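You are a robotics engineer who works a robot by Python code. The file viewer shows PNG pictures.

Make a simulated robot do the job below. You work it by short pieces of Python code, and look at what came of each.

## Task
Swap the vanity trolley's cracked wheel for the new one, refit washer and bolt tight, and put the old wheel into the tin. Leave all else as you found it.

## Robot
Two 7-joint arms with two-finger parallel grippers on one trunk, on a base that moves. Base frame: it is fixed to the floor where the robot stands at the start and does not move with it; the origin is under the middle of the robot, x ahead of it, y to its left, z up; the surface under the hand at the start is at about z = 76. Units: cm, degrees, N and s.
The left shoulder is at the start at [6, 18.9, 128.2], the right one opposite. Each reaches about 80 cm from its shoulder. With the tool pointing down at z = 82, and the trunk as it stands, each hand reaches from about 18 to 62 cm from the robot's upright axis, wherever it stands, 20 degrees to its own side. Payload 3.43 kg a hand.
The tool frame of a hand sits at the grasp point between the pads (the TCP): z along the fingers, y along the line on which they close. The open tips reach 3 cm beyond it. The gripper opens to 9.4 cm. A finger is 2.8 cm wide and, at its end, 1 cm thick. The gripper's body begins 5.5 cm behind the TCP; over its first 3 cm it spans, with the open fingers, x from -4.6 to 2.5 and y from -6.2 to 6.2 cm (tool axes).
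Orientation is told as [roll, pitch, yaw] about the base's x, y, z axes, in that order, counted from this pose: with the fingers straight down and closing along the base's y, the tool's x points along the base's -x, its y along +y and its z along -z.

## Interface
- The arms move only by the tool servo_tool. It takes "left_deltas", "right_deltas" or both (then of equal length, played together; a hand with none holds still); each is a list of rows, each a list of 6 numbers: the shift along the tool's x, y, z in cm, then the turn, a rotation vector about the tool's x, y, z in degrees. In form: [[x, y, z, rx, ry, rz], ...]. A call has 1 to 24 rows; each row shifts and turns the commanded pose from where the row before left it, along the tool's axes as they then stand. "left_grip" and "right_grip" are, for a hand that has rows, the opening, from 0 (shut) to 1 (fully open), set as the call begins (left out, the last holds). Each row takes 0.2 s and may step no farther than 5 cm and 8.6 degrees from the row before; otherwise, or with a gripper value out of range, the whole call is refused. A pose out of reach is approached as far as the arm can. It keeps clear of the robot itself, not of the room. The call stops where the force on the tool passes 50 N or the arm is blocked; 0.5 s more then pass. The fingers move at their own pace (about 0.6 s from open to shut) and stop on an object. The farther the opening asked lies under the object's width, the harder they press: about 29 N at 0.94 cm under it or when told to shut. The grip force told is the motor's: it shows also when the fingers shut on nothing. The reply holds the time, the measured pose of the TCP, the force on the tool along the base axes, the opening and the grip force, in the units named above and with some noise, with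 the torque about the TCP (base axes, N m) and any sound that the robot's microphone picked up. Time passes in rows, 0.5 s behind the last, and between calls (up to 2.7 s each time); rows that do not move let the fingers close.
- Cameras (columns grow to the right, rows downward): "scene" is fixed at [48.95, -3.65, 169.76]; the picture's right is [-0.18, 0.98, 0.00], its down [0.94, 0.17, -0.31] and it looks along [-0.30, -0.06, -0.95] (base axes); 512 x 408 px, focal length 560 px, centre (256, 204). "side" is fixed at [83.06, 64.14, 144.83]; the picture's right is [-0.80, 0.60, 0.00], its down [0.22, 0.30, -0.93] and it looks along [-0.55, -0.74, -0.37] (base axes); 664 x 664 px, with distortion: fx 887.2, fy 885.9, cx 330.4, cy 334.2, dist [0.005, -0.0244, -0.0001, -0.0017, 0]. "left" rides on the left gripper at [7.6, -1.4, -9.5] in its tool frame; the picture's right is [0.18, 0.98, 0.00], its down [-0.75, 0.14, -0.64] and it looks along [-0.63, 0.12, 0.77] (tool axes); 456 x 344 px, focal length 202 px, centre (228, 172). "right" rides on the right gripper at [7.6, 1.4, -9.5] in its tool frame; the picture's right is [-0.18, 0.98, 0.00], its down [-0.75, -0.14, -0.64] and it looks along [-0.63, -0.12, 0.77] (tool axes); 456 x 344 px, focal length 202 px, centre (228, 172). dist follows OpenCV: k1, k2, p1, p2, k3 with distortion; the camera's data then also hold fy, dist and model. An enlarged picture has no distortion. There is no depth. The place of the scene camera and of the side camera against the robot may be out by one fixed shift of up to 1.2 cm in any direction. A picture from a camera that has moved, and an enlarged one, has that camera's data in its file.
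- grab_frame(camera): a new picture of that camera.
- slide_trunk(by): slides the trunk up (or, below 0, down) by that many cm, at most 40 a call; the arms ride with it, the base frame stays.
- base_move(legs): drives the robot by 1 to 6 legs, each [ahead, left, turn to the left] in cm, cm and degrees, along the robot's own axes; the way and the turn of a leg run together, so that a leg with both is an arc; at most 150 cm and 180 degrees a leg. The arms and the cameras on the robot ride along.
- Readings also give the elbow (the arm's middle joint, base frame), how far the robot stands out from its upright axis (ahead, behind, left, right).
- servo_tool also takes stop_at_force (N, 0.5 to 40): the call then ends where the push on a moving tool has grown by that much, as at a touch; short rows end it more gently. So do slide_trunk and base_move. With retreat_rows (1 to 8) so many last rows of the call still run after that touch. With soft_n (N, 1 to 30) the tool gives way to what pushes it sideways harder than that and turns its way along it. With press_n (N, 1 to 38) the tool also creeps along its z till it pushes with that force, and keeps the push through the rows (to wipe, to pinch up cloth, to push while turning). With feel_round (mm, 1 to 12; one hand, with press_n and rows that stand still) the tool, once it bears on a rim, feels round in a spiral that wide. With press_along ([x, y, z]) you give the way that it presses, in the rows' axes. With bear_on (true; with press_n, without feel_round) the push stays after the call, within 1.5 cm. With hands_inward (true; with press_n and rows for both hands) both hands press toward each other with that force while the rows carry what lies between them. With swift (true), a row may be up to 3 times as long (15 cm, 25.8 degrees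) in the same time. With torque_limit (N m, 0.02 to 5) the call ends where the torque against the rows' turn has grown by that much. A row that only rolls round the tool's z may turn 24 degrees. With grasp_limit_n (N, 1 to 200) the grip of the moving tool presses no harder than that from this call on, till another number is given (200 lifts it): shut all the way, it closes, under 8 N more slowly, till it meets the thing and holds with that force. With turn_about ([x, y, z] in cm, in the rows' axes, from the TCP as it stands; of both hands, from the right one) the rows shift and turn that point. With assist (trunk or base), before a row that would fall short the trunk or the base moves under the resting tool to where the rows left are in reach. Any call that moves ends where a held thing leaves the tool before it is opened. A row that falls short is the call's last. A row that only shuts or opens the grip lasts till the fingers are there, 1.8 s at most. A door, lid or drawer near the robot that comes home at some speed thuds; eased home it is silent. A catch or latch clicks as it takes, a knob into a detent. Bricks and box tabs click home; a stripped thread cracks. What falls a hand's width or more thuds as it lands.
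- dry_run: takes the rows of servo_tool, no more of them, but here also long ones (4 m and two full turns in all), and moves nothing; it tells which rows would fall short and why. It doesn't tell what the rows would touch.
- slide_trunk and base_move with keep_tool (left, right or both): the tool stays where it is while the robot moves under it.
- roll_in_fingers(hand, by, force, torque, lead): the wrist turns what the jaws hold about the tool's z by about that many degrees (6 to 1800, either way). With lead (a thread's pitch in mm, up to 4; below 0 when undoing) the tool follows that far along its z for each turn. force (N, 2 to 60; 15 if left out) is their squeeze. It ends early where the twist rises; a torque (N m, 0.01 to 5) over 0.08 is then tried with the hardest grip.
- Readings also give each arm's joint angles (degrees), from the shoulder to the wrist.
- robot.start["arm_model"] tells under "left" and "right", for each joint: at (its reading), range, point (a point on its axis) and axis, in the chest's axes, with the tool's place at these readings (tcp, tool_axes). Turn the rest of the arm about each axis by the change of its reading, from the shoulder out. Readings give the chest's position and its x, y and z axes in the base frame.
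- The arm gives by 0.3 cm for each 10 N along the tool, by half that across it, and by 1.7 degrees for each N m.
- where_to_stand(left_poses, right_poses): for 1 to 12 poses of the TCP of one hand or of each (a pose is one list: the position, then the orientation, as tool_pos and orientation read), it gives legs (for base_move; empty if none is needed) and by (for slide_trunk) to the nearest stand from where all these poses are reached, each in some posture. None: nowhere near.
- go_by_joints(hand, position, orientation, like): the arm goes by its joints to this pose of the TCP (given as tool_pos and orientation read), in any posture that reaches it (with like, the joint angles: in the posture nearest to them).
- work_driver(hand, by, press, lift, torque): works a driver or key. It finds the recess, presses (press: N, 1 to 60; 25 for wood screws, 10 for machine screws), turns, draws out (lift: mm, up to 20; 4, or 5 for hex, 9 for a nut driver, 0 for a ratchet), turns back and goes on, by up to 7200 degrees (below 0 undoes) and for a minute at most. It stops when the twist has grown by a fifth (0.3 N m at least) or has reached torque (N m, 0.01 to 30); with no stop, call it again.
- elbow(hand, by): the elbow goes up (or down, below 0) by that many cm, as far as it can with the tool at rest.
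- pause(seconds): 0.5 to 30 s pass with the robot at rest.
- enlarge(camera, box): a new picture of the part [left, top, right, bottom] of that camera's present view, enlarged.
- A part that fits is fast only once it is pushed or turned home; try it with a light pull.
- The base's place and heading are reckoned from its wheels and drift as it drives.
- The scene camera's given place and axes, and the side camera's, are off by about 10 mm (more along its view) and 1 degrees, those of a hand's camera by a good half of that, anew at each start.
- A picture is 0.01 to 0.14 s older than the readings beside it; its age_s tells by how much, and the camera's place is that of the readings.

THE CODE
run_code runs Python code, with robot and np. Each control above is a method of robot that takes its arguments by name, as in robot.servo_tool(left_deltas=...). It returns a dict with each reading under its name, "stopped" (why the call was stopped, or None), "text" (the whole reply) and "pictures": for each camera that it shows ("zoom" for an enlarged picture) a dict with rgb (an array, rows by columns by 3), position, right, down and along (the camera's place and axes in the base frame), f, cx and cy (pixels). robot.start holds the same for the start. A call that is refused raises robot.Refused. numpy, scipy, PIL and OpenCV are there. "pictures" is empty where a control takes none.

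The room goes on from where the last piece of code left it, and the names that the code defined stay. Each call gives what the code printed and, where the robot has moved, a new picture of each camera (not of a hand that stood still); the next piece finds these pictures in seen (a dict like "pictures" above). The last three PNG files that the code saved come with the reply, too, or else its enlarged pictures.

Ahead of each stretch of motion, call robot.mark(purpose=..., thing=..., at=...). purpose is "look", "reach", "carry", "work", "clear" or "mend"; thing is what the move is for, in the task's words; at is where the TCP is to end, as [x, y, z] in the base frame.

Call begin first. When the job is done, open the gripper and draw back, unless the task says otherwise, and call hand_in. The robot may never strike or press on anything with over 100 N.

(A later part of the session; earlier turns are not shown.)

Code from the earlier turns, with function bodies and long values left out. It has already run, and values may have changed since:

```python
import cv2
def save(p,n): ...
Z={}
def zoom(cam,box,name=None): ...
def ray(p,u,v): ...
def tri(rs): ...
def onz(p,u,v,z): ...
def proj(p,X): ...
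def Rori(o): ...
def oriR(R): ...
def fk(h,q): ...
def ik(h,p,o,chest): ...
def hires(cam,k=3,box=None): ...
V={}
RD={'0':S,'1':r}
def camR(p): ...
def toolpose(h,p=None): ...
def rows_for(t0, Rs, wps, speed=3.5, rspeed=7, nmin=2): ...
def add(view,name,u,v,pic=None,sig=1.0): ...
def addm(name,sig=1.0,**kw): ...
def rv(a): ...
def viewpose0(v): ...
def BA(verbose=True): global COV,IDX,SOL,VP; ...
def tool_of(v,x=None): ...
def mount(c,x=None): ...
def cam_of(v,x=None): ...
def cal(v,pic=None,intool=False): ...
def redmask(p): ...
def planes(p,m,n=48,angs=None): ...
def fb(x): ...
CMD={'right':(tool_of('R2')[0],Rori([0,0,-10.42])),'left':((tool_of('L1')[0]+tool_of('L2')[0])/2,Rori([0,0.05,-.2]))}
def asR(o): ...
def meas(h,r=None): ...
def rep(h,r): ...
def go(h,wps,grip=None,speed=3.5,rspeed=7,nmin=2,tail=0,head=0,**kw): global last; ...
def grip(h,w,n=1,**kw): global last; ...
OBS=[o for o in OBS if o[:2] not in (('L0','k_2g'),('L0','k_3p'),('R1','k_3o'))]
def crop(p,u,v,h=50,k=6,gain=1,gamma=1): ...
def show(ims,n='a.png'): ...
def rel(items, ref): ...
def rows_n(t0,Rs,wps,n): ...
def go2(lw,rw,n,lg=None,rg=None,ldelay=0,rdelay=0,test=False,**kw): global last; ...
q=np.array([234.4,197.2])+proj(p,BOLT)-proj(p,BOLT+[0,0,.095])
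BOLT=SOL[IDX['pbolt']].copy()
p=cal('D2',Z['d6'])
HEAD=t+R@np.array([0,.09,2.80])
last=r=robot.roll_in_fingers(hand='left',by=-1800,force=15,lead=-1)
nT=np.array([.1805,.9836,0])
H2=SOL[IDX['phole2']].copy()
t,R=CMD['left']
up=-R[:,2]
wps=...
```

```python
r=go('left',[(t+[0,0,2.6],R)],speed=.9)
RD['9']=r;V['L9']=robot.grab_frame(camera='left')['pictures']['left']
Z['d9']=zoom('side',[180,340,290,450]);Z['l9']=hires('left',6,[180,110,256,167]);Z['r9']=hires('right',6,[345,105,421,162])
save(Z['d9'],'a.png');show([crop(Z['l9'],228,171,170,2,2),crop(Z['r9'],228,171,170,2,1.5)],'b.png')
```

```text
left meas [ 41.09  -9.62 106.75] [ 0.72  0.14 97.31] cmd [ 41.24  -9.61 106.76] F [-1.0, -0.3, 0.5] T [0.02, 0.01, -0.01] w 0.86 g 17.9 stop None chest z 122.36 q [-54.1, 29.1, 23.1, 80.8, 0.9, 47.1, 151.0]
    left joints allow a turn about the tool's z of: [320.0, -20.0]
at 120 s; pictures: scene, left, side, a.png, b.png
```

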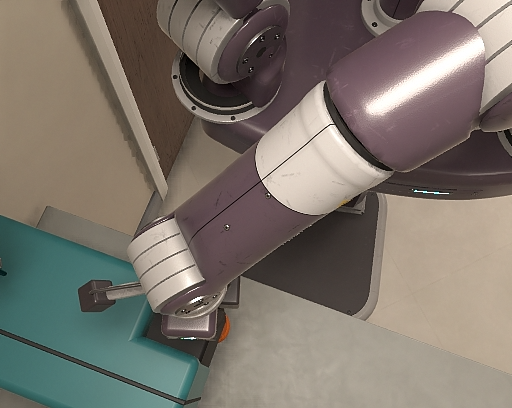

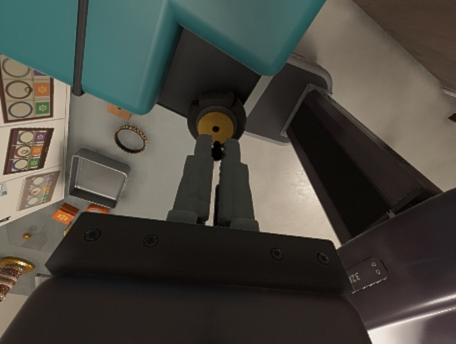

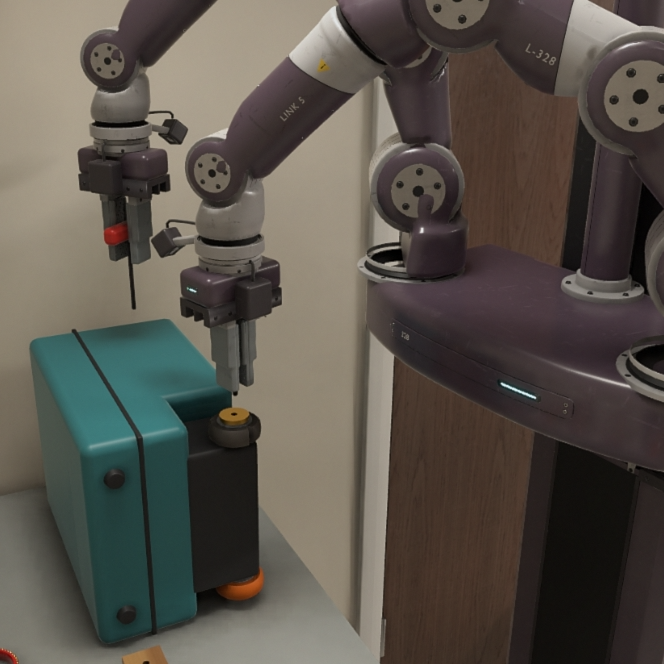

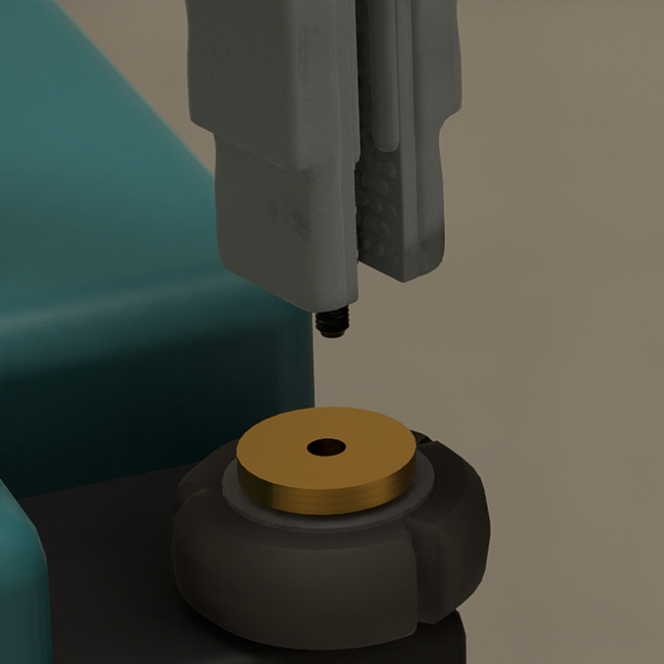

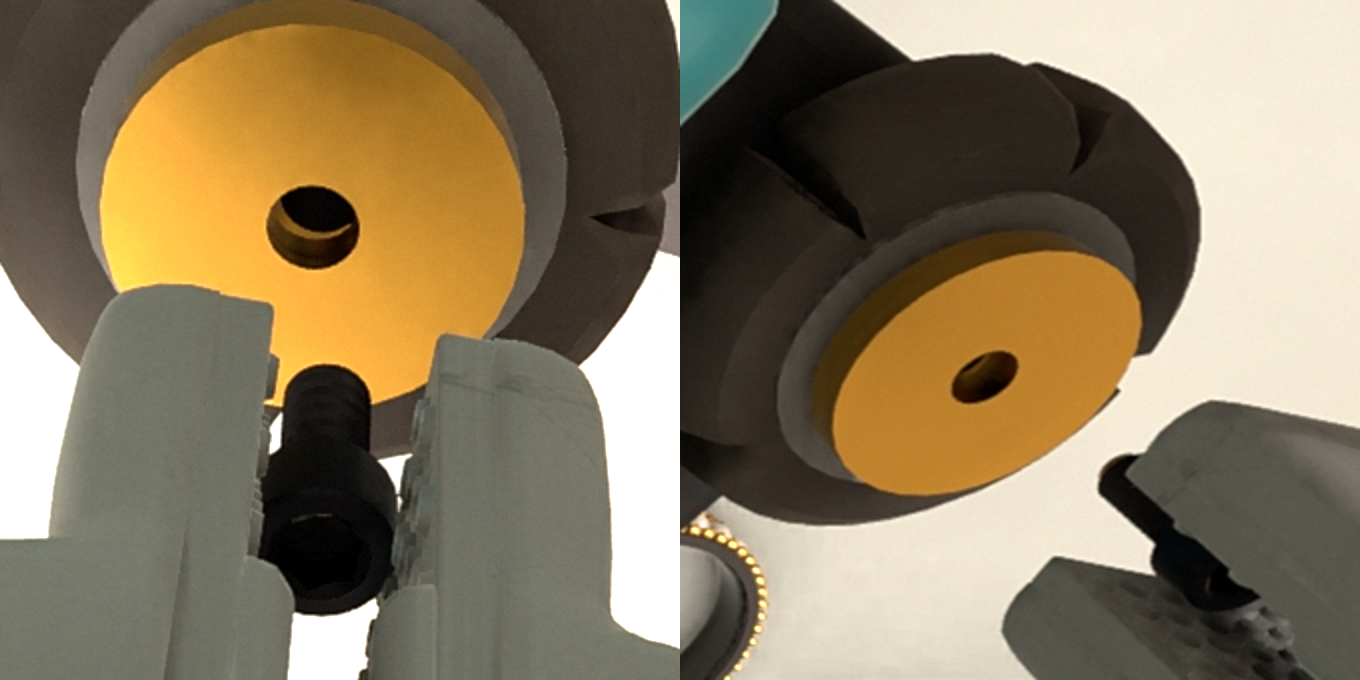

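```python
V['R9']=V['R6']
add('D2','wh',327,447.5,Z['d9'],1.5);add('L9','wh',214.7,114.7,Z['l9'],1.5);add('R6','wh',210.7,189.7,Z['r9'],2)
add('D2','btip',333.5,327.5,Z['d9'],2);add('L9','btip',222.2,202.7,Z['l9'],2);add('R6','btip',279,240,Z['r9'],3)
add('D2',('g','L9','tip',-1,1),403,283,Z['d9'],3);add('D2',('g','L9','tip',-1,-1),358,303,Z['d9'],3)
add('L9',('g','L9','tip',1,-1),194.5,153,Z['l9'],3);add('L9',('g','L9','tip',1,1),277,168,Z['l9'],3)
add('D2',('g','L7','fs',-1,1),224,102,Z['d7'],2);add('D2',('g','L7','fs',1,1),312,109,Z['d7'],2)
p=cal('L7',Z['l7']);q=np.array([220.3,212])+proj(p,BOLT)-proj(p,BOLT+[0,0,.095]);add('L7','bolt',*q,Z['l7'],2)
BA(['L','L7','L9','pwh','pbtip','pbolt','phole2','gtip'])
t9,R9=tool_of('L9');TIP=R9.T@(SOL[IDX['pbtip']]-t9);print('tip in tool',TIP)
pt=cal('L9',Z['l9'],True);print('head top',onz(pt,220.7,276.2,TIP[2]-1.7))
H2=SOL[IDX['phole2']].copy();aim=H2-asR(-10.4)@(TIP*[1,1,0])
r=go('left',[([48,-1,108],45),([56,-1.2,98],-10.4),([aim[0],aim[1],90],-10.4),([aim[0],aim[1],84.2],-10.4)],speed=4.4,rspeed=8.2)
RD['10']=r;V['L10']=hires('left');Z['l10']=hires('left',6,[180,110,256,167]);Z['d10']=zoom('side',[90,554,200,664])
save(V['L10'],'a.png');show([crop(Z['l10'],228,171,166,2,1.5),Z['d10']['rgb']],'b.png')
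```

```text
rms 0.449347173061177 [(('L0', 'k_2o'), array([-2.1, -1.6]))]
L [ 1.103  0.583 -0.521  0.054  0.594 -0.411] +- [0.04 0.02 0.09 0.06 0.1  0.08]
L7 [ 0.034  0.013  0.021  0.007 -0.    -0.003] +- [0.04 0.04 0.04 0.08 0.08 0.08]
L9 [-0.032  0.042 -0.033  0.005  0.01  -0.001] +- [0.04 0.05 0.05 0.08 0.08 0.08]
gtip [1.36  0.081 3.028] +- [0.02 0.02 0.08]
pbolt [ 41.137  -9.691 100.694] +- [0.04 0.04 0.09]
pbtip [ 41.029  -9.607 102.497] +- [0.04 0.06 0.09]
phole2 [56.505 -2.666 79.265] +- [0.06 0.05 0.11]
pwh [ 41.215  -9.641 100.139] +- [0.04 0.05 0.09]
tip in tool [ 0.015 -0.025  4.224]
head top [-0.015  0.034  2.524]
Traceback (most recent call last):
  File "code25", line 12, in <module>
    r=go('left',[([48,-1,108],45),([56,-1.2,98],-10.4),([aim[0],aim[1],90],-10.4),([aim[0],aim[1],84.2],-10.4)],speed=4.4,rspeed=8.2)
  File "code14", line 15, in go
    a={h+'_deltas':[[0]*6]*head+rows_for(t0,Rs,wps,speed,rspeed,nmin)+[[0]*6]*tail}
                                ~~~~~~~~^^^^^^^^^^^^^^^^^^^^^^^^^^^^^
  File "code9", line 31, in rows_for
    assert n<=24,n
           ^^^^^
AssertionError: 25
at 120 s; pictures: none, as the robot has not moved
```

```python
r=go('left',[([47,-1.5,107.5],52),([53.5,0,100],10),([56.2,-1.8,92],-10.4),([aim[0],aim[1],84.2],-10.4)],speed=4.4,rspeed=8.2)
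RD['10']=r;V['L10']=hires('left');Z['l10']=hires('left',6,[180,110,256,167]);Z['d10']=zoom('side',[90,554,200,664])
save(V['L10'],'a.png');show([crop(Z['l10'],228,171,166,2,1.5),Z['d10']['rgb']],'b.png')
```

```text
left meas [56.37 -2.64 84.16] [  0.12   0.16 -10.33] cmd [56.52 -2.64 84.2 ] F [0.0, 0.4, -0.3] T [0.04, -0.01, 0.02] w 0.86 g 18.3 stop None chest z 122.56 q [-35.4, 71.3, 19.6, 50.4, -0.1, 38.7, 25.4]
    left joints allow a turn about the tool's z of: [190.0, -140.0]
at 125 s; pictures: scene, left, side, a.png, b.png
```

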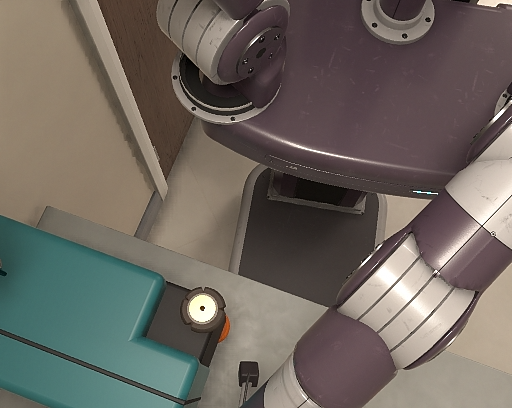

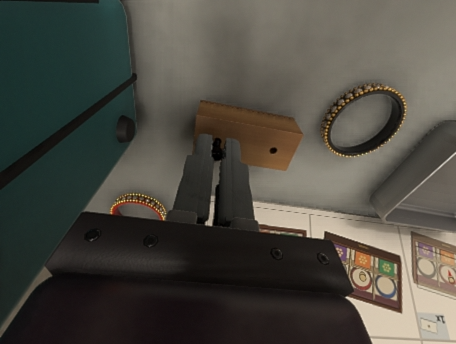

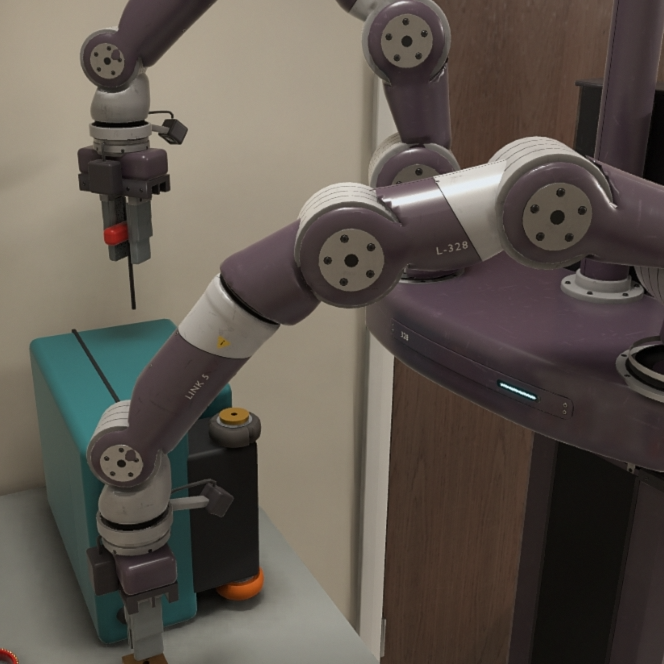

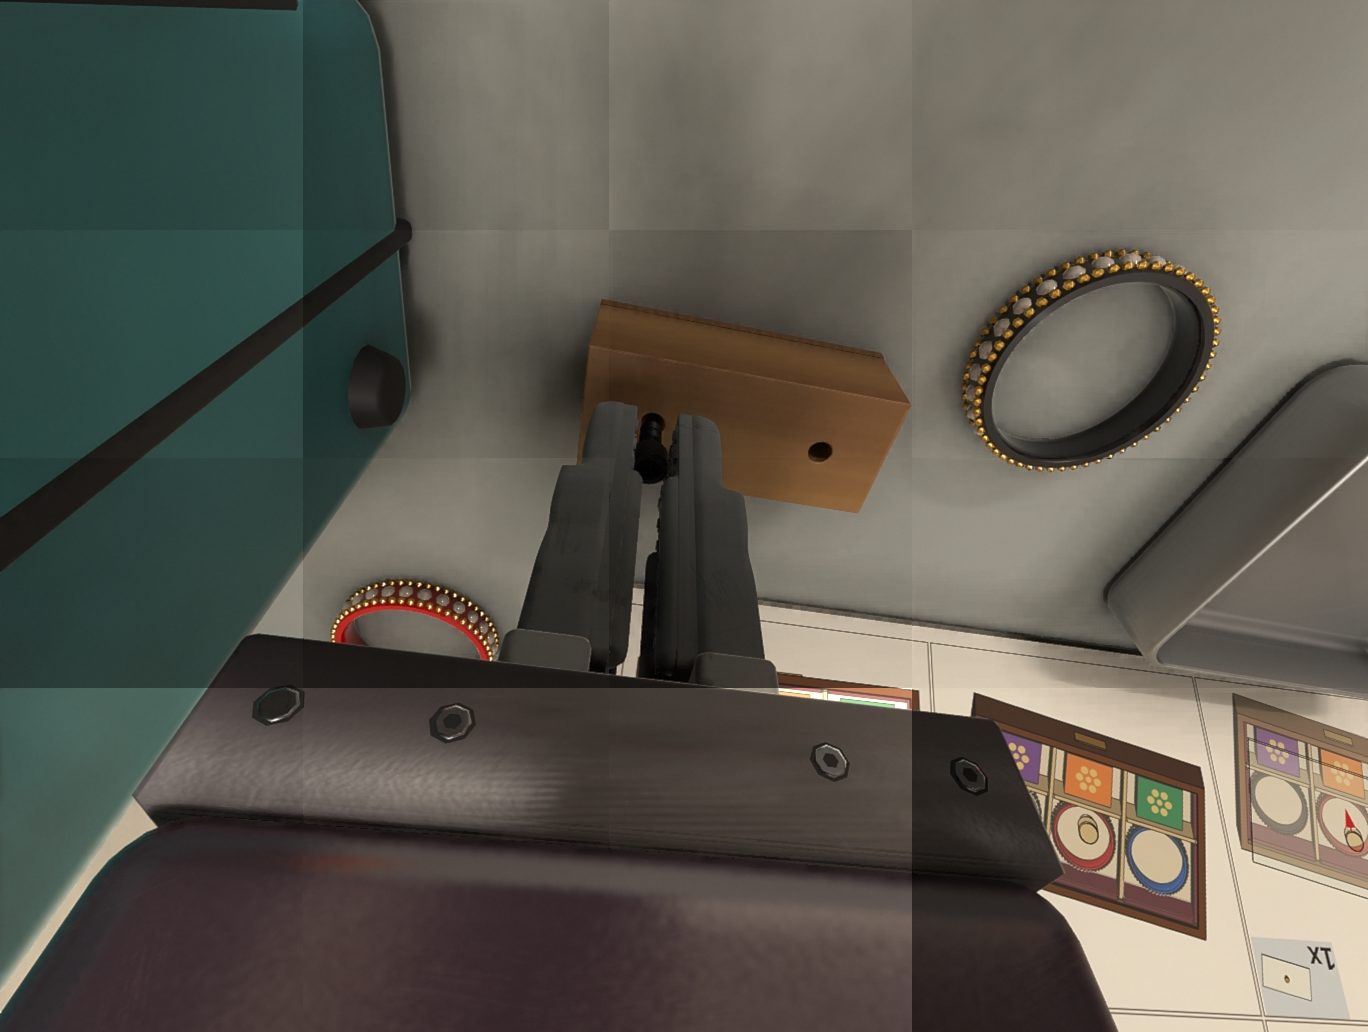

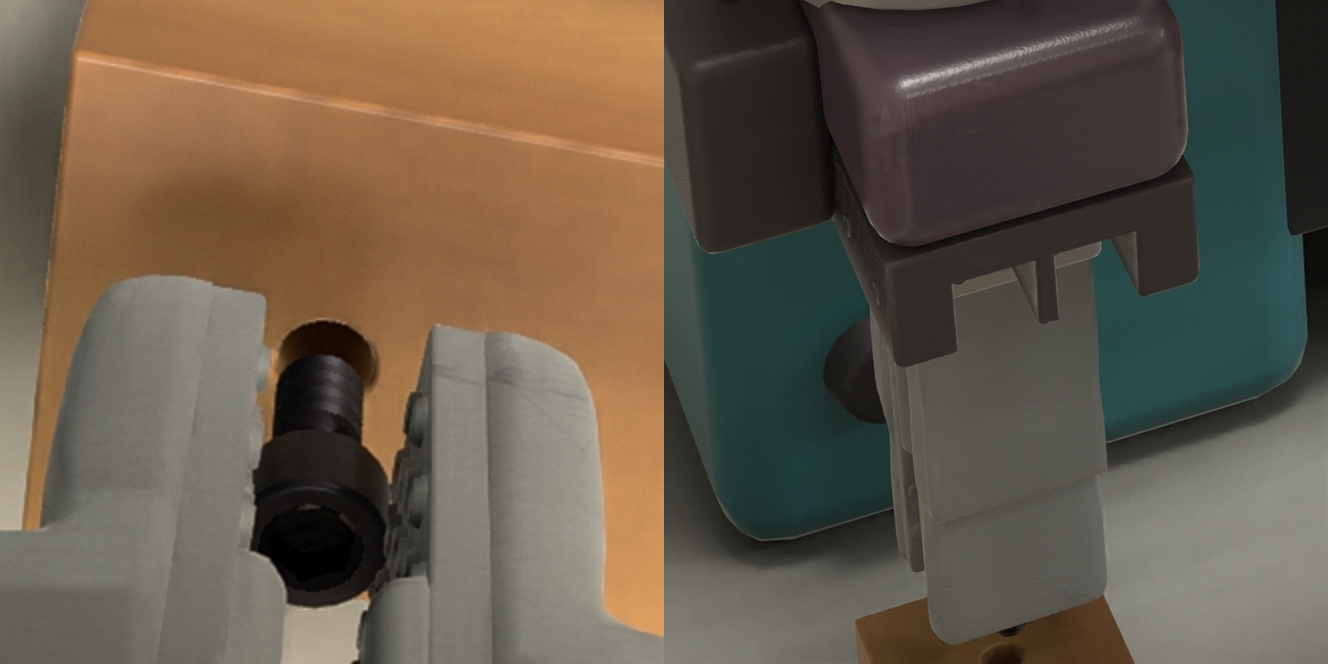

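```python
add('L10','hole2',62+327/2,5+364.5/2,Z['l10'],1.5);addm('hole1',L10=(820,452));addm('b_nl',1.5,L10=(589,346));addm('b_nr',1.5,L10=(910,405));addm('b_fr',1.5,L10=(858,513))
addm('k_2o',L10=(1088,779));addm('k_2g',L10=(1159.5,802));addm('k_3p',L10=(1277,751));addm('k_dot',L10=(1287,979))
BA(['L','L10','phole2','phole1','pbolt'])
t,R=tool_of('L10');H2=SOL[IDX['phole2']].copy();ht=R.T@(H2-t);print('hole in tool',ht)
t9,R9=tool_of('L9');TIP=R9.T@(SOL[IDX['pbtip']]-t9);print('tip in tool',TIP)
it=[(cal('D2',Z['d10']),(346,625),(338,655.5)),(cal('L10',Z['l10']),(222.2,202.7),(62+327/2,5+364.5/2))]
d,e=rel(it,H2);print(R.T@d,e)
print(proj(cal('D2',Z['d10']),t+R@TIP))
show([crop(Z['d10'],342,624,40,8,2.5)])
```

```text
rms 0.4539875460252992 [(('L0', 'k_2o'), array([-2.2, -1.7]))]
L [ 1.114  0.576 -0.527  0.044  0.574 -0.433] +- [0.04 0.02 0.09 0.05 0.09 0.08]
L10 [-0.017 -0.013  0.014  0.004 -0.009  0.043] +- [0.05 0.04 0.05 0.07 0.08 0.06]
pbolt [ 41.139  -9.691 100.692] +- [0.03 0.03 0.09]
phole1 [57.426  2.269 79.242] +- [0.06 0.05 0.11]
phole2 [56.511 -2.657 79.248] +- [0.05 0.04 0.11]
hole in tool [-0.172  0.014  4.927]
tip in tool [ 0.015 -0.025  4.225]
[ 0.148 -0.019 -0.604] [0.04, 0.04]
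[346.878 620.371]
at 125 s; pictures: a.png
```

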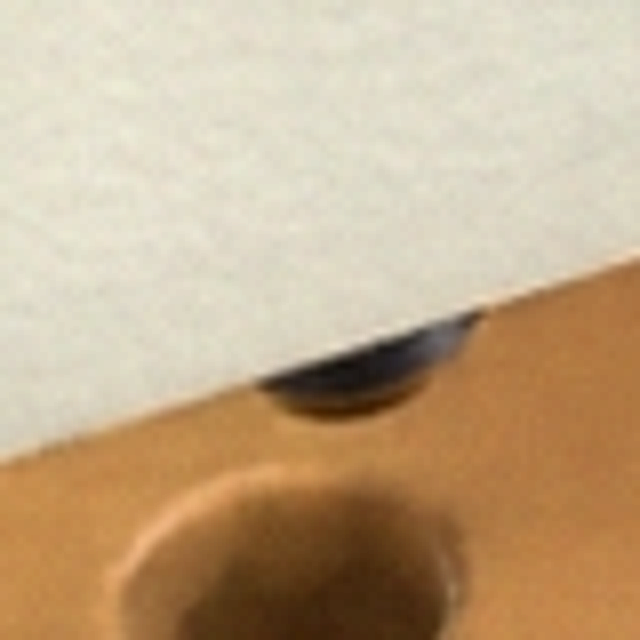

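```python
t,R=CMD['left'];a=t+R@np.array([-.175,.035,.25]);BH=t+R@np.array([-.175,.035,1.74])
go('left',[(a,R)])
r=go('left',[(BH,R)],speed=.3,stop_at_force=4)
Z['l11']=hires('left',6,[180,110,256,167]);show([crop(Z['l11'],228,171,166,2,1.5)])
```

```text
left meas [56.67 -2.67 83.99] [  0.05   0.07 -10.33] cmd [56.7  -2.64 83.95] F [0.1, -0.5, -0.5] T [0.0, 0.01, -0.05] w 0.86 g 17.5 stop None chest z 122.56 q [-35.2, 72.3, 19.1, 49.4, 0.0, 39.2, 25.2]
    left joints allow a turn about the tool's z of: [190.0, -140.0]
left meas [56.71 -2.65 83.64] [  0.12   0.06 -10.29] cmd [56.71 -2.65 83.64] F [-1.0, -1.0, -0.3] T [0.01, 0.01, -0.02] w 0.86 g 18.6 stop stopped in row 4 (left hand): the force on the tool changed by as much as was asked; the commanded pose now lies on the row's line, as far along as the tool got chest z 122.55 q [-35.2, 73.1, 18.9, 48.8, 0.0, 39.2, 25.2]
    left joints allow a turn about the tool's z of: [190.0, -140.0]
    stopped in row 4 (left hand): the force on the tool changed by as much as was asked; the commanded pose now lies on the row's line, as far along as the tool got
at 127 s; pictures: scene, left, side, a.png
```

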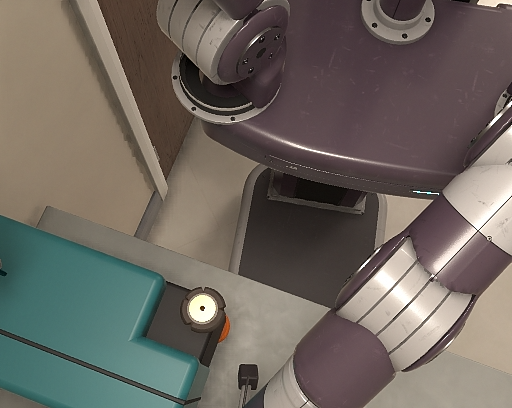

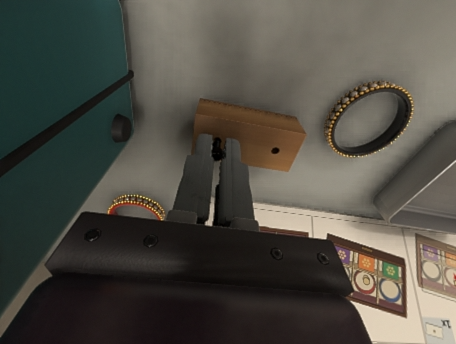

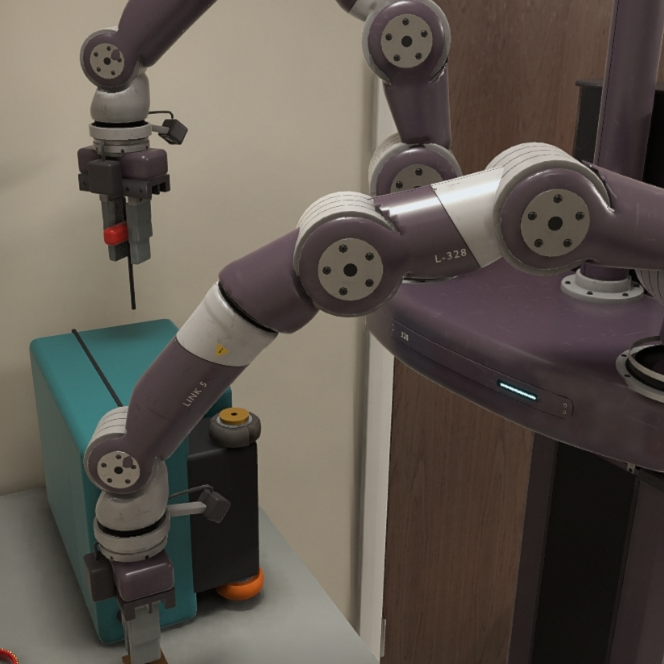

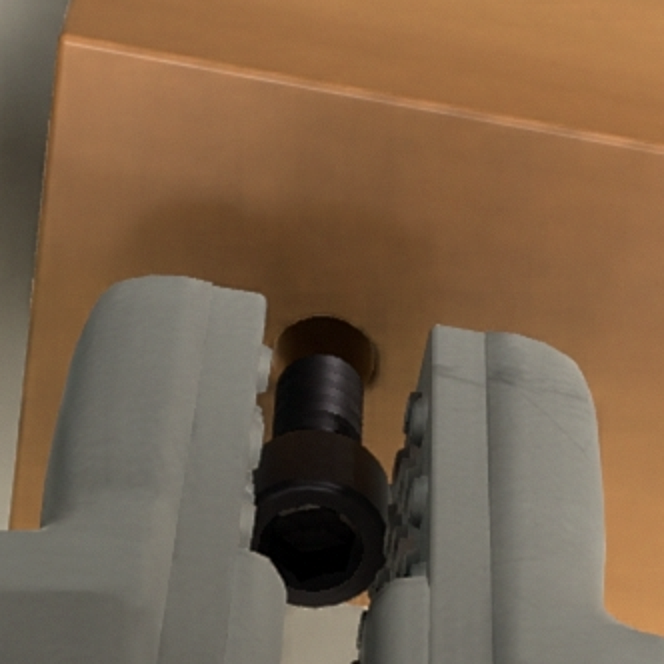

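```python
RD['11']=r;V['L11']=hires('left');Z['d11']=zoom('side',[90,554,200,664])
def track(pa,pb,u,v,guess,h=14,s=14):
    A=cv2.cvtColor(pa['rgb'],cv2.COLOR_RGB2GRAY).astype(np.float32);Bm=cv2.cvtColor(pb['rgb'],cv2.COLOR_RGB2GRAY).astype(np.float32)
    T=cv2.getRectSubPix(A,(2*h+1,2*h+1),(float(u-.5),float(v-.5)));g=np.round(guess)
    W=cv2.getRectSubPix(Bm,(2*(h+s)+1,)*2,(float(g[0]),float(g[1])))
    c=cv2.matchTemplate(W,T,cv2.TM_CCOEFF_NORMED);j,i=np.unravel_index(c.argmax(),c.shape)
    if min(i,j)==0 or max(i,j)==2*s: return None,0
    dx=(c[j,i-1]-c[j,i+1])/(2*(c[j,i-1]-2*c[j,i]+c[j,i+1]));dy=(c[j-1,i]-c[j+1,i])/(2*(c[j-1,i]-2*c[j,i]+c[j+1,i]))
    return g+[i-s+dx+.5,j-s+dy+.5],c.max()
def carry_obs(va,vb,thr=.8):
    n=0
    for o in [o for o in OBS if o[0]==va and isinstance(o[1],str)]:
        p=V[va];u,v=o[2]*p['f']+p['cx'],o[3]*p['f']+p['cy']
        q,c=track(p,V[vb],u,v,proj(cal(vb),SOL[IDX['p'+o[1]]]))
        if c>thr and o[1] not in ('hole2','bolt','wh','btip'): add(vb,o[1],*q,sig=o[4]*p['f']);n+=1
    return n
print(carry_obs('L10','L11'));add('L11','hole2',62+326/2,5+361/2,Z['l11'],1.5)
BA(['L10','L11','phole2'])
H2=SOL[IDX['phole2']].copy()
for v in ('L10','L11'):
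    t,R=tool_of(v);print(t,'hole in tool',R.T@(H2-t))
q,c=track(Z['d10'],Z['d11'],385,310,[376,335],h=30,s=25);print(q-[385,310],c)
p=cal('D2',Z['d10']);print(proj(p,tool_of('L11')[0]+[0,4,5])-proj(p,tool_of('L10')[0]+[0,4,5]))
show([Z['d10']['rgb'],Z['d11']['rgb']])
```

```text
8
rms 0.4496709189403576 [(('L0', 'k_2o'), array([-2.2, -1.7]))]
L10 [-0.014 -0.009  0.019  0.013 -0.013  0.034] +- [0.04 0.03 0.05 0.07 0.07 0.06]
L11 [-0.013 -0.015 -0.015 -0.021  0.009  0.024] +- [0.04 0.03 0.05 0.07 0.07 0.06]
phole2 [56.51  -2.648 79.252] +- [0.05 0.04 0.11]
[56.354 -2.649 84.181] hole in tool [-0.167  0.017  4.929]
[56.701 -2.663 83.62 ] hole in tool [ 0.185 -0.027  4.368]
[-17.945  37.701] 0.9774368
[-18.345  37.135]
at 127 s; pictures: a.png
```

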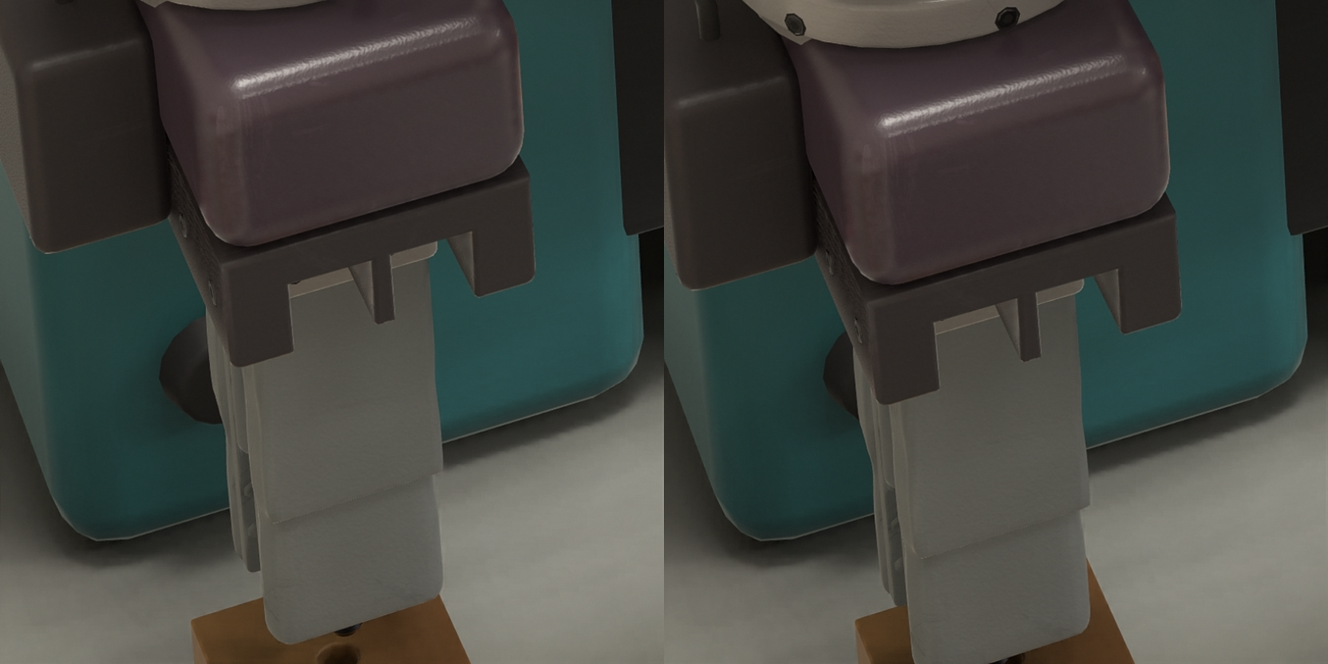

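```python
z=zoom('side',[90,554,200,664]);q,c=track(Z['d11'],z,367,348,[367,348],h=30,s=25);print(q-[367,348],c)
z=hires('left',6,[180,110,256,167]);q,c=track(Z['l11'],z,96,28,[96,28],h=14,s=10);print(q-[96,28],c)
show([crop(z,228,171,166,2,1.5)])
```

```text
[-0.054 -0.241] 0.97983843
[-0.079 -0.027] 0.985906
at 127 s; pictures: a.png
```

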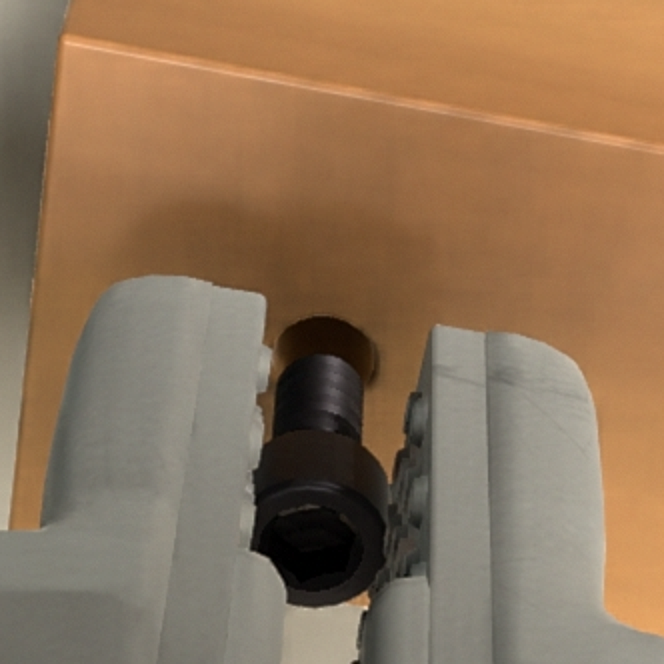

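```python
CMD['left']=(tool_of('L11')[0],CMD['left'][1]);t,R=CMD['left']
r=go('left',[(t+R@np.array([.165,0,-.02]),R)],tail=1)
Z['l12']=hires('left',6,[180,110,256,167]);Z['d12']=zoom('side',[90,554,200,664])
q,c=track(Z['d11'],Z['d12'],367,348,[372,348],h=30,s=25);print(q-[367,348],c)
q,c=track(Z['l11'],Z['l12'],96,28,[96,38],h=14,s=14);print(q-[96,28],c)
show([crop(Z['l12'],228,171,166,2,1.5)])
```

```text
left meas [56.46 -2.56 83.63] [  0.15   0.11 -10.29] cmd [56.54 -2.63 83.64] F [-0.1, 0.1, -0.3] T [-0.03, 0.03, 0.0] w 0.86 g 18.2 stop None chest z 122.56 q [-35.3, 72.5, 19.3, 49.5, -0.1, 38.7, 25.3]
    left joints allow a turn about the tool's z of: [190.0, -140.0]
[16.895 -2.575] 0.9804647
[-5.146 19.764] 0.96882
at 128 s; pictures: scene, side, a.png
```

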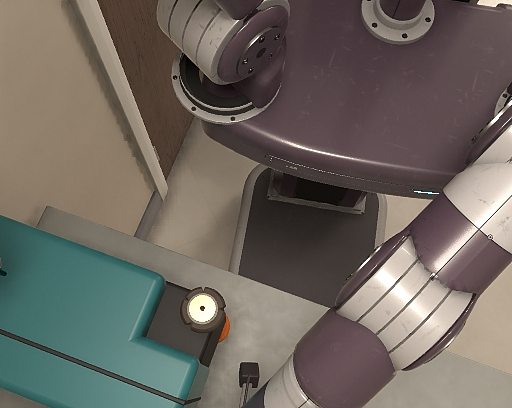

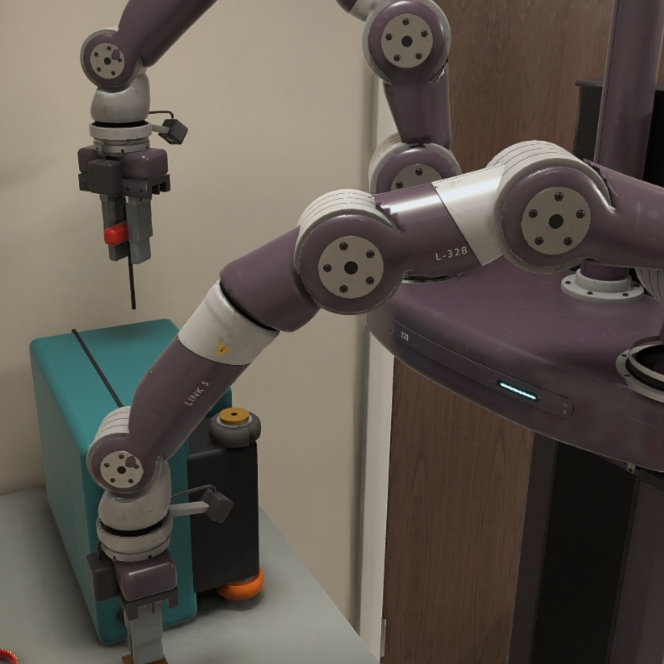

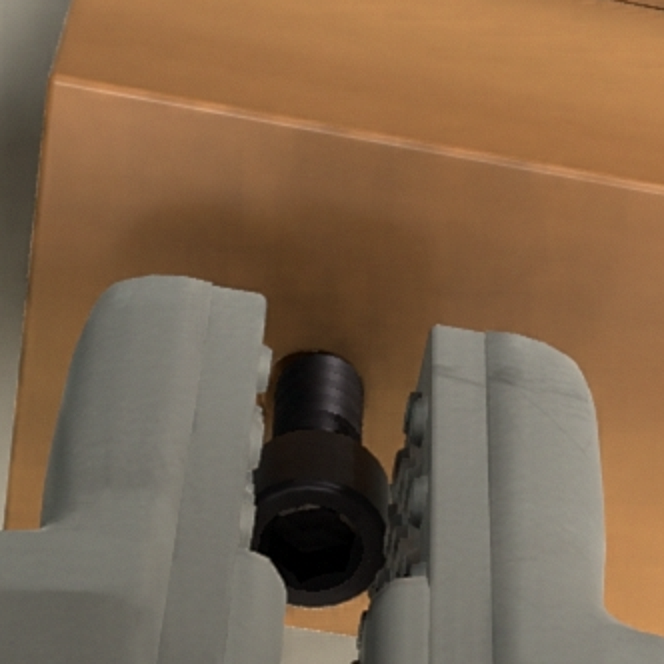

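```python
t,R=CMD['left'];BH=t+R@np.array([-.04,-.01,1.2])
r=go('left',[(t+R@np.array([-.04,-.01,.1]),R),(BH,R)],speed=.3,stop_at_force=6,soft_n=2)
Z['l13']=hires('left',6,[180,110,256,167]);show([crop(Z['l13'],228,171,166,2,1.5)])
```

```text
left meas [56.53 -2.59 82.54] [  0.08   0.1  -10.33] cmd [56.53 -2.59 82.54] F [0.4, 0.4, 0.1] T [0.02, 0.05, -0.02] w 0.86 g 17.5 stop None chest z 122.56 q [-35.2, 75.0, 18.7, 47.6, -0.1, 38.7, 25.2]
    left joints allow a turn about the tool's z of: [190.0, -140.0]
at 129 s; pictures: scene, left, side, a.png
```

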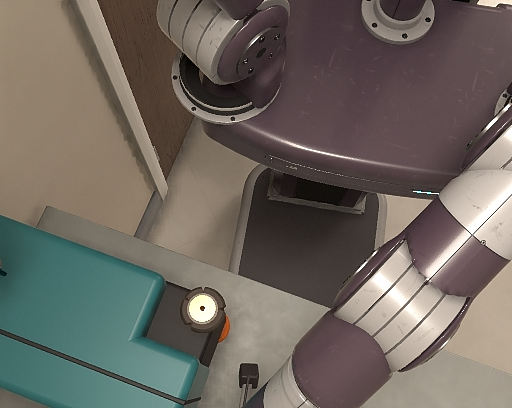

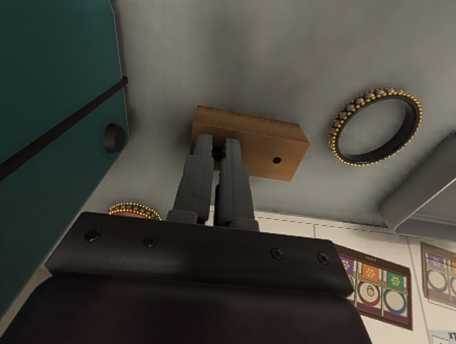

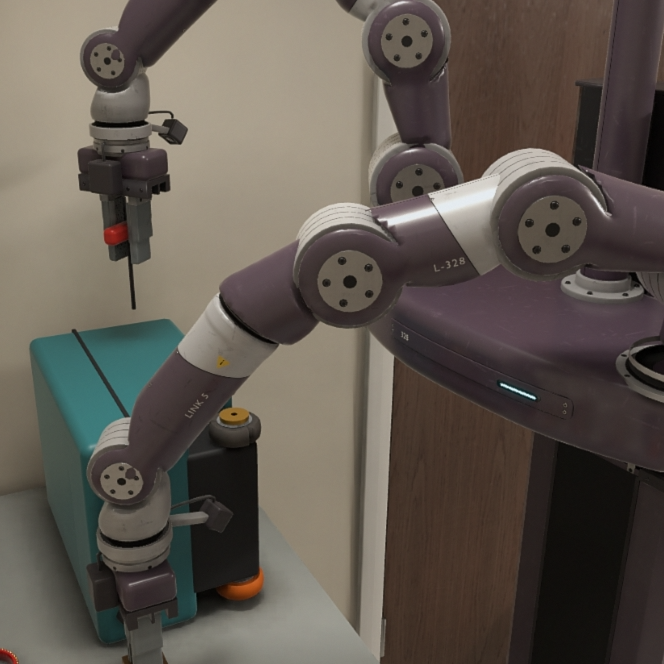

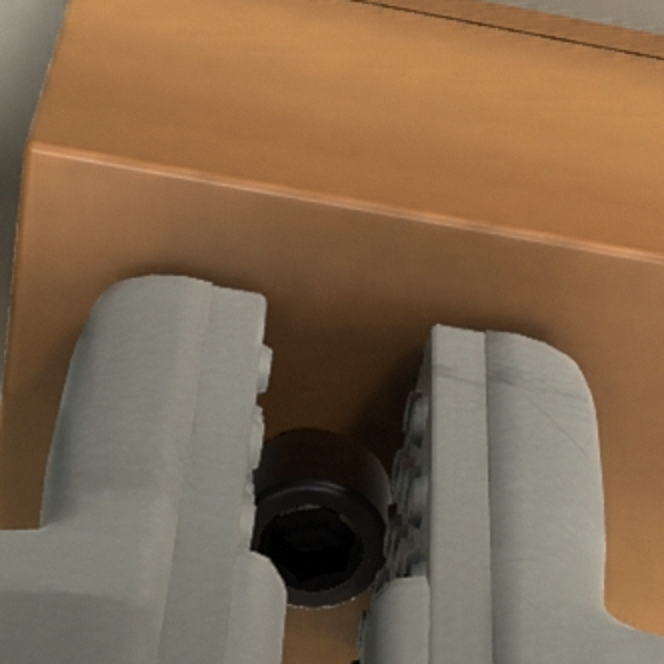

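```python
RD['13']=r;V['L13']=hires('left');print(carry_obs('L11','L13'))
for v,pts in (('L10',[(602,299),(881,353)]),('R3',[(450,279),(732,223)]),('L1',[(438,252),(540,289)]),('L6',[(844,331),(980,278)])):
    add(v,'t_nl',pts[0][0]+.5,pts[0][1]+.5,sig=1.5);add(v,'t_nr',pts[1][0]+.5,pts[1][1]+.5,sig=1.5)
BA(['L13','pt_nl','pt_nr','pwh'])
BH=tool_of('L13')[0];print(BH)
WH=SOL[IDX['pwh']].copy();WG=np.array([WH[0],WH[1],102.74])
robot.mark(purpose='clear',thing='bolt',at=[56.5,-2.6,88])
grip('left',2.6)
t,R=CMD['left']
robot.mark(purpose='reach',thing='washer',at=list(WG))
r=go('left',[(t+[0,0,4],-10.4),([54,0,101],-20),([46,-5,107],-38),([WG[0],WG[1],105.5],-45),([WG[0],WG[1],103.6],-45)],grip=4.8,speed=3.3)
r=go('left',[(WG,-45)],speed=.4,stop_at_force=5)
RD['14']=r;V['L14']=robot.grab_frame(camera='left')['pictures']['left']
Z['d14']=zoom('side',[180,340,290,450]);Z['l14']=hires('left',4,[160,110,274,196])
save(Z['d14'],'a.png');save(Z['l14'],'b.png')
```

```text
7
rms 0.44359355384423765 [(('L0', 'k_2o'), array([-2.3, -1.7]))]
L13 [-0.001 -0.    -0.068 -0.015  0.009  0.022] +- [0.04 0.03 0.05 0.07 0.08 0.06]
pt_nl [54.175 -4.226 76.03 ] +- [0.07 0.06 0.19]
pt_nr [55.828  4.58  75.961] +- [0.08 0.05 0.19]
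pwh [ 41.218  -9.639 100.141] +- [0.04 0.05 0.09]
[56.531 -2.593 82.477]
left meas [56.51 -2.6  82.54] [  0.11   0.18 -10.33] cmd [56.53 -2.59 82.54] F [-0.1, 0.2, -0.8] T [0.0, -0.03, 0.0] w 2.57 g 0.0 stop None chest z 122.56 q [-35.3, 75.1, 18.6, 47.6, -0.1, 38.8, 25.3]
    left joints allow a turn about the tool's z of: [190.0, -140.0]
left meas [ 41.2   -9.46 103.51] [  0.15  -0.18 -44.81] cmd [ 41.22  -9.64 103.6 ] F [1.0, -0.1, 0.1] T [-0.01, 0.01, 0.01] w 4.78 g 0.0 stop None chest z 122.51 q [-54.4, 31.6, 25.7, 80.0, -0.2, 42.4, 10.1]
    left joints allow a turn about the tool's z of: [180.0, -160.0]
left meas [ 41.19  -9.61 102.76] [  0.12  -0.19 -44.81] cmd [ 41.22  -9.64 102.74] F [0.4, 0.0, 0.2] T [0.01, 0.02, -0.02] w 4.78 g 0.1 stop None chest z 122.51 q [-54.4, 32.5, 26.1, 79.7, -0.2, 41.5, 10.0]
    left joints allow a turn about the tool's z of: [180.0, -160.0]
at 134 s; pictures: scene, left, side, a.png, b.png
```

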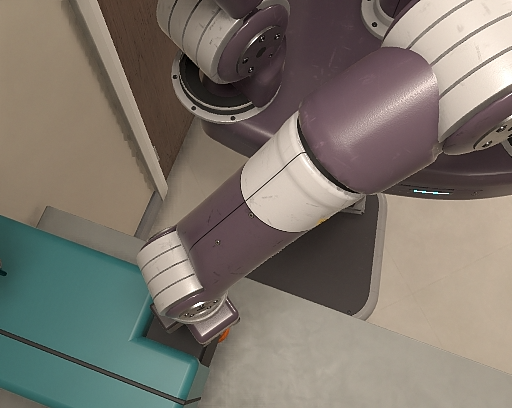

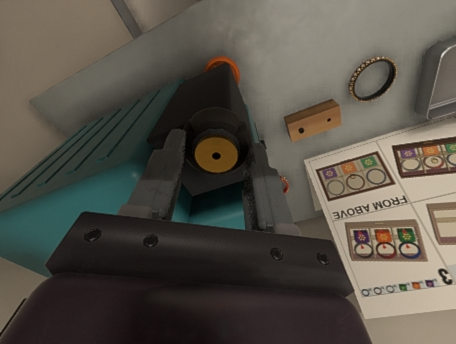

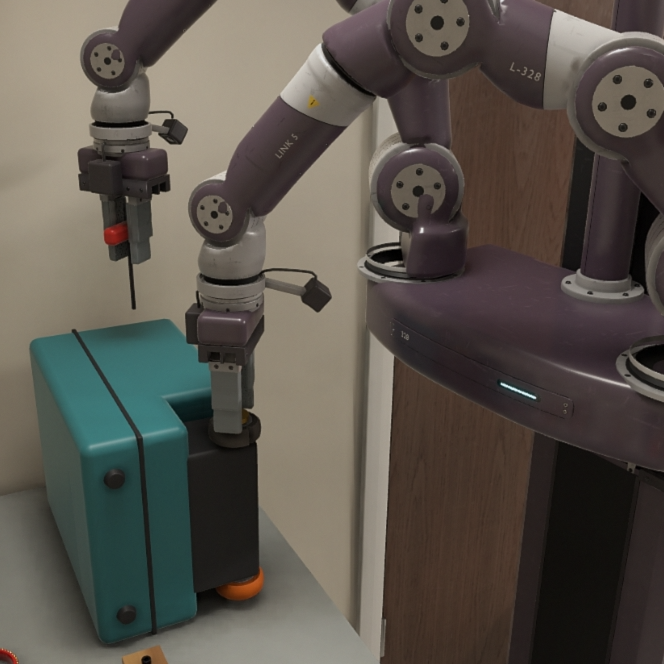

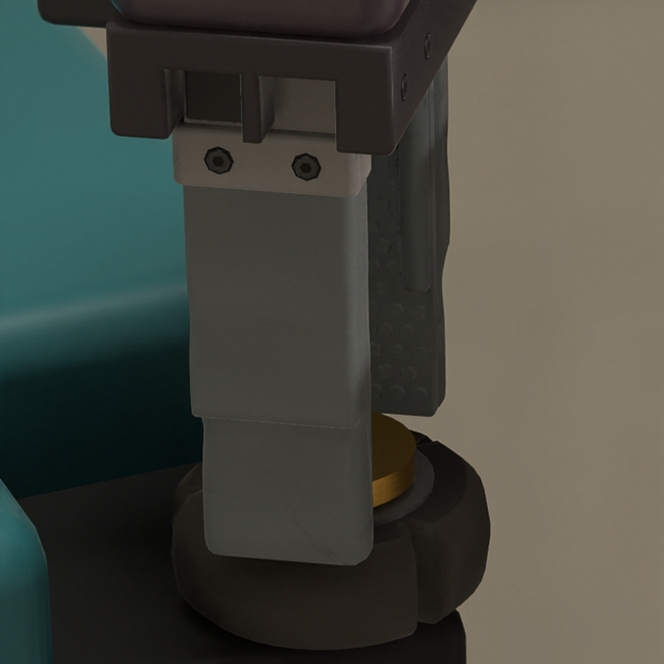

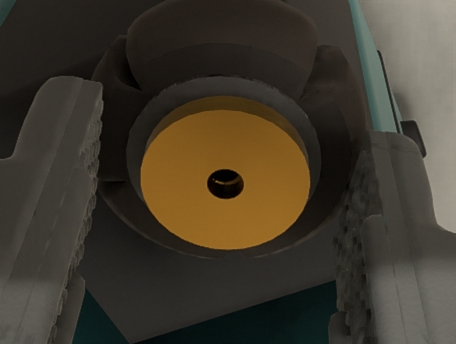

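```python
add('L14','wh',225.7,184.2,Z['l14'],1.2);add('D2',('g','L14','fs',-1,1),218.5,160.5,Z['d14'],2);add('D2',('g','L14','fs',1,1),307,167.5,Z['d14'],2)
BA(['L14','pwh']);t,R=tool_of('L14');print(t,R.T@(SOL[IDX['pwh']]-t))
grip('left',0,grasp_limit_n=20)
Z['l15']=hires('left',4,[160,110,274,196])
WT=np.array([46,5,79.3])
robot.mark(purpose='carry',thing='washer',at=list(WT))
t,R=CMD['left'];CMD['left']=(t,Rori([.1,-.15,-44.85]))
if 2.8<last['left_gripper_width']<3.4:
    r=go('left',[(t+[0,0,2.2],-45),([42.5,-5,106],-45),([45.5,4,98],-45),([46,5,88],-45),([46,5,80.3],-45)],speed=3)
    Z['l16']=hires('left',4,[160,110,274,196]);Z['d16']=zoom('side',[180,340,290,450]);Z['s16']=zoom('scene',[160,275,245,343]);Z['r16']=hires('right',6,[345,105,421,162])
    show([Z['l15']['rgb'],Z['l16']['rgb'],Z['r16']['rgb']]);save(Z['d16'],'b.png');save(Z['s16'],'c.png')
```

```text
rms 0.4408633500469556 [(('L0', 'k_2o'), array([-2.3, -1.7]))]
L14 [-0.017  0.011 -0.04  -0.006  0.002  0.002] +- [0.04 0.04 0.04 0.08 0.08 0.08]
pwh [ 41.224  -9.634 100.148] +- [0.04 0.04 0.09]
[ 41.17   -9.599 102.718] [-0.054  0.008  2.571]
left meas [ 41.17  -9.58 102.78] [  0.09   0.12 -44.78] cmd [ 41.22  -9.64 102.74] F [0.0, 0.1, 1.0] T [-0.01, -0.01, -0.05] w 3.06 g 16.7 stop None chest z 122.51 q [-54.4, 32.6, 25.9, 79.5, -0.2, 41.9, 10.0]
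    left joints allow a turn about the tool's z of: [180.0, -160.0]
left meas [46.    4.82 80.33] [ -0.16   0.14 -45.31] cmd [46.   5.  80.3] F [0.1, -0.5, -0.3] T [0.0, 0.0, -0.04] w 3.06 g 17.3 stop None chest z 122.51 q [-35.3, 55.5, 39.4, 73.1, 0.7, 12.1, -10.4]
    left joints allow a turn about the tool's z of: [160.0, -180.0]
Traceback (most recent call last):
  File "code34", line 11, in <module>
    show([Z['l15']['rgb'],Z['l16']['rgb'],Z['r16']['rgb']]);save(Z['d16'],'b.png');save(Z['s16'],'c.png')
    ~~~~^^^^^^^^^^^^^^^^^^^^^^^^^^^^^^^^^^^^^^^^^^^^^^^^^^^
  File "code17", line 4, in show
    def show(ims,n='a.png'): Image.fromarray(np.hstack(ims)).save(n)
                                             ~~~~~~~~~^^^^^
ValueError: all the input array dimensions except for the concatenation axis must match exactly, but along dimension 0, the array at index 0 has size 344 and the array at index 2 has size 342
at 140 s; pictures: scene, left, side, 484_zoom.png, 485_zoom.png, 487_zoom.png
```

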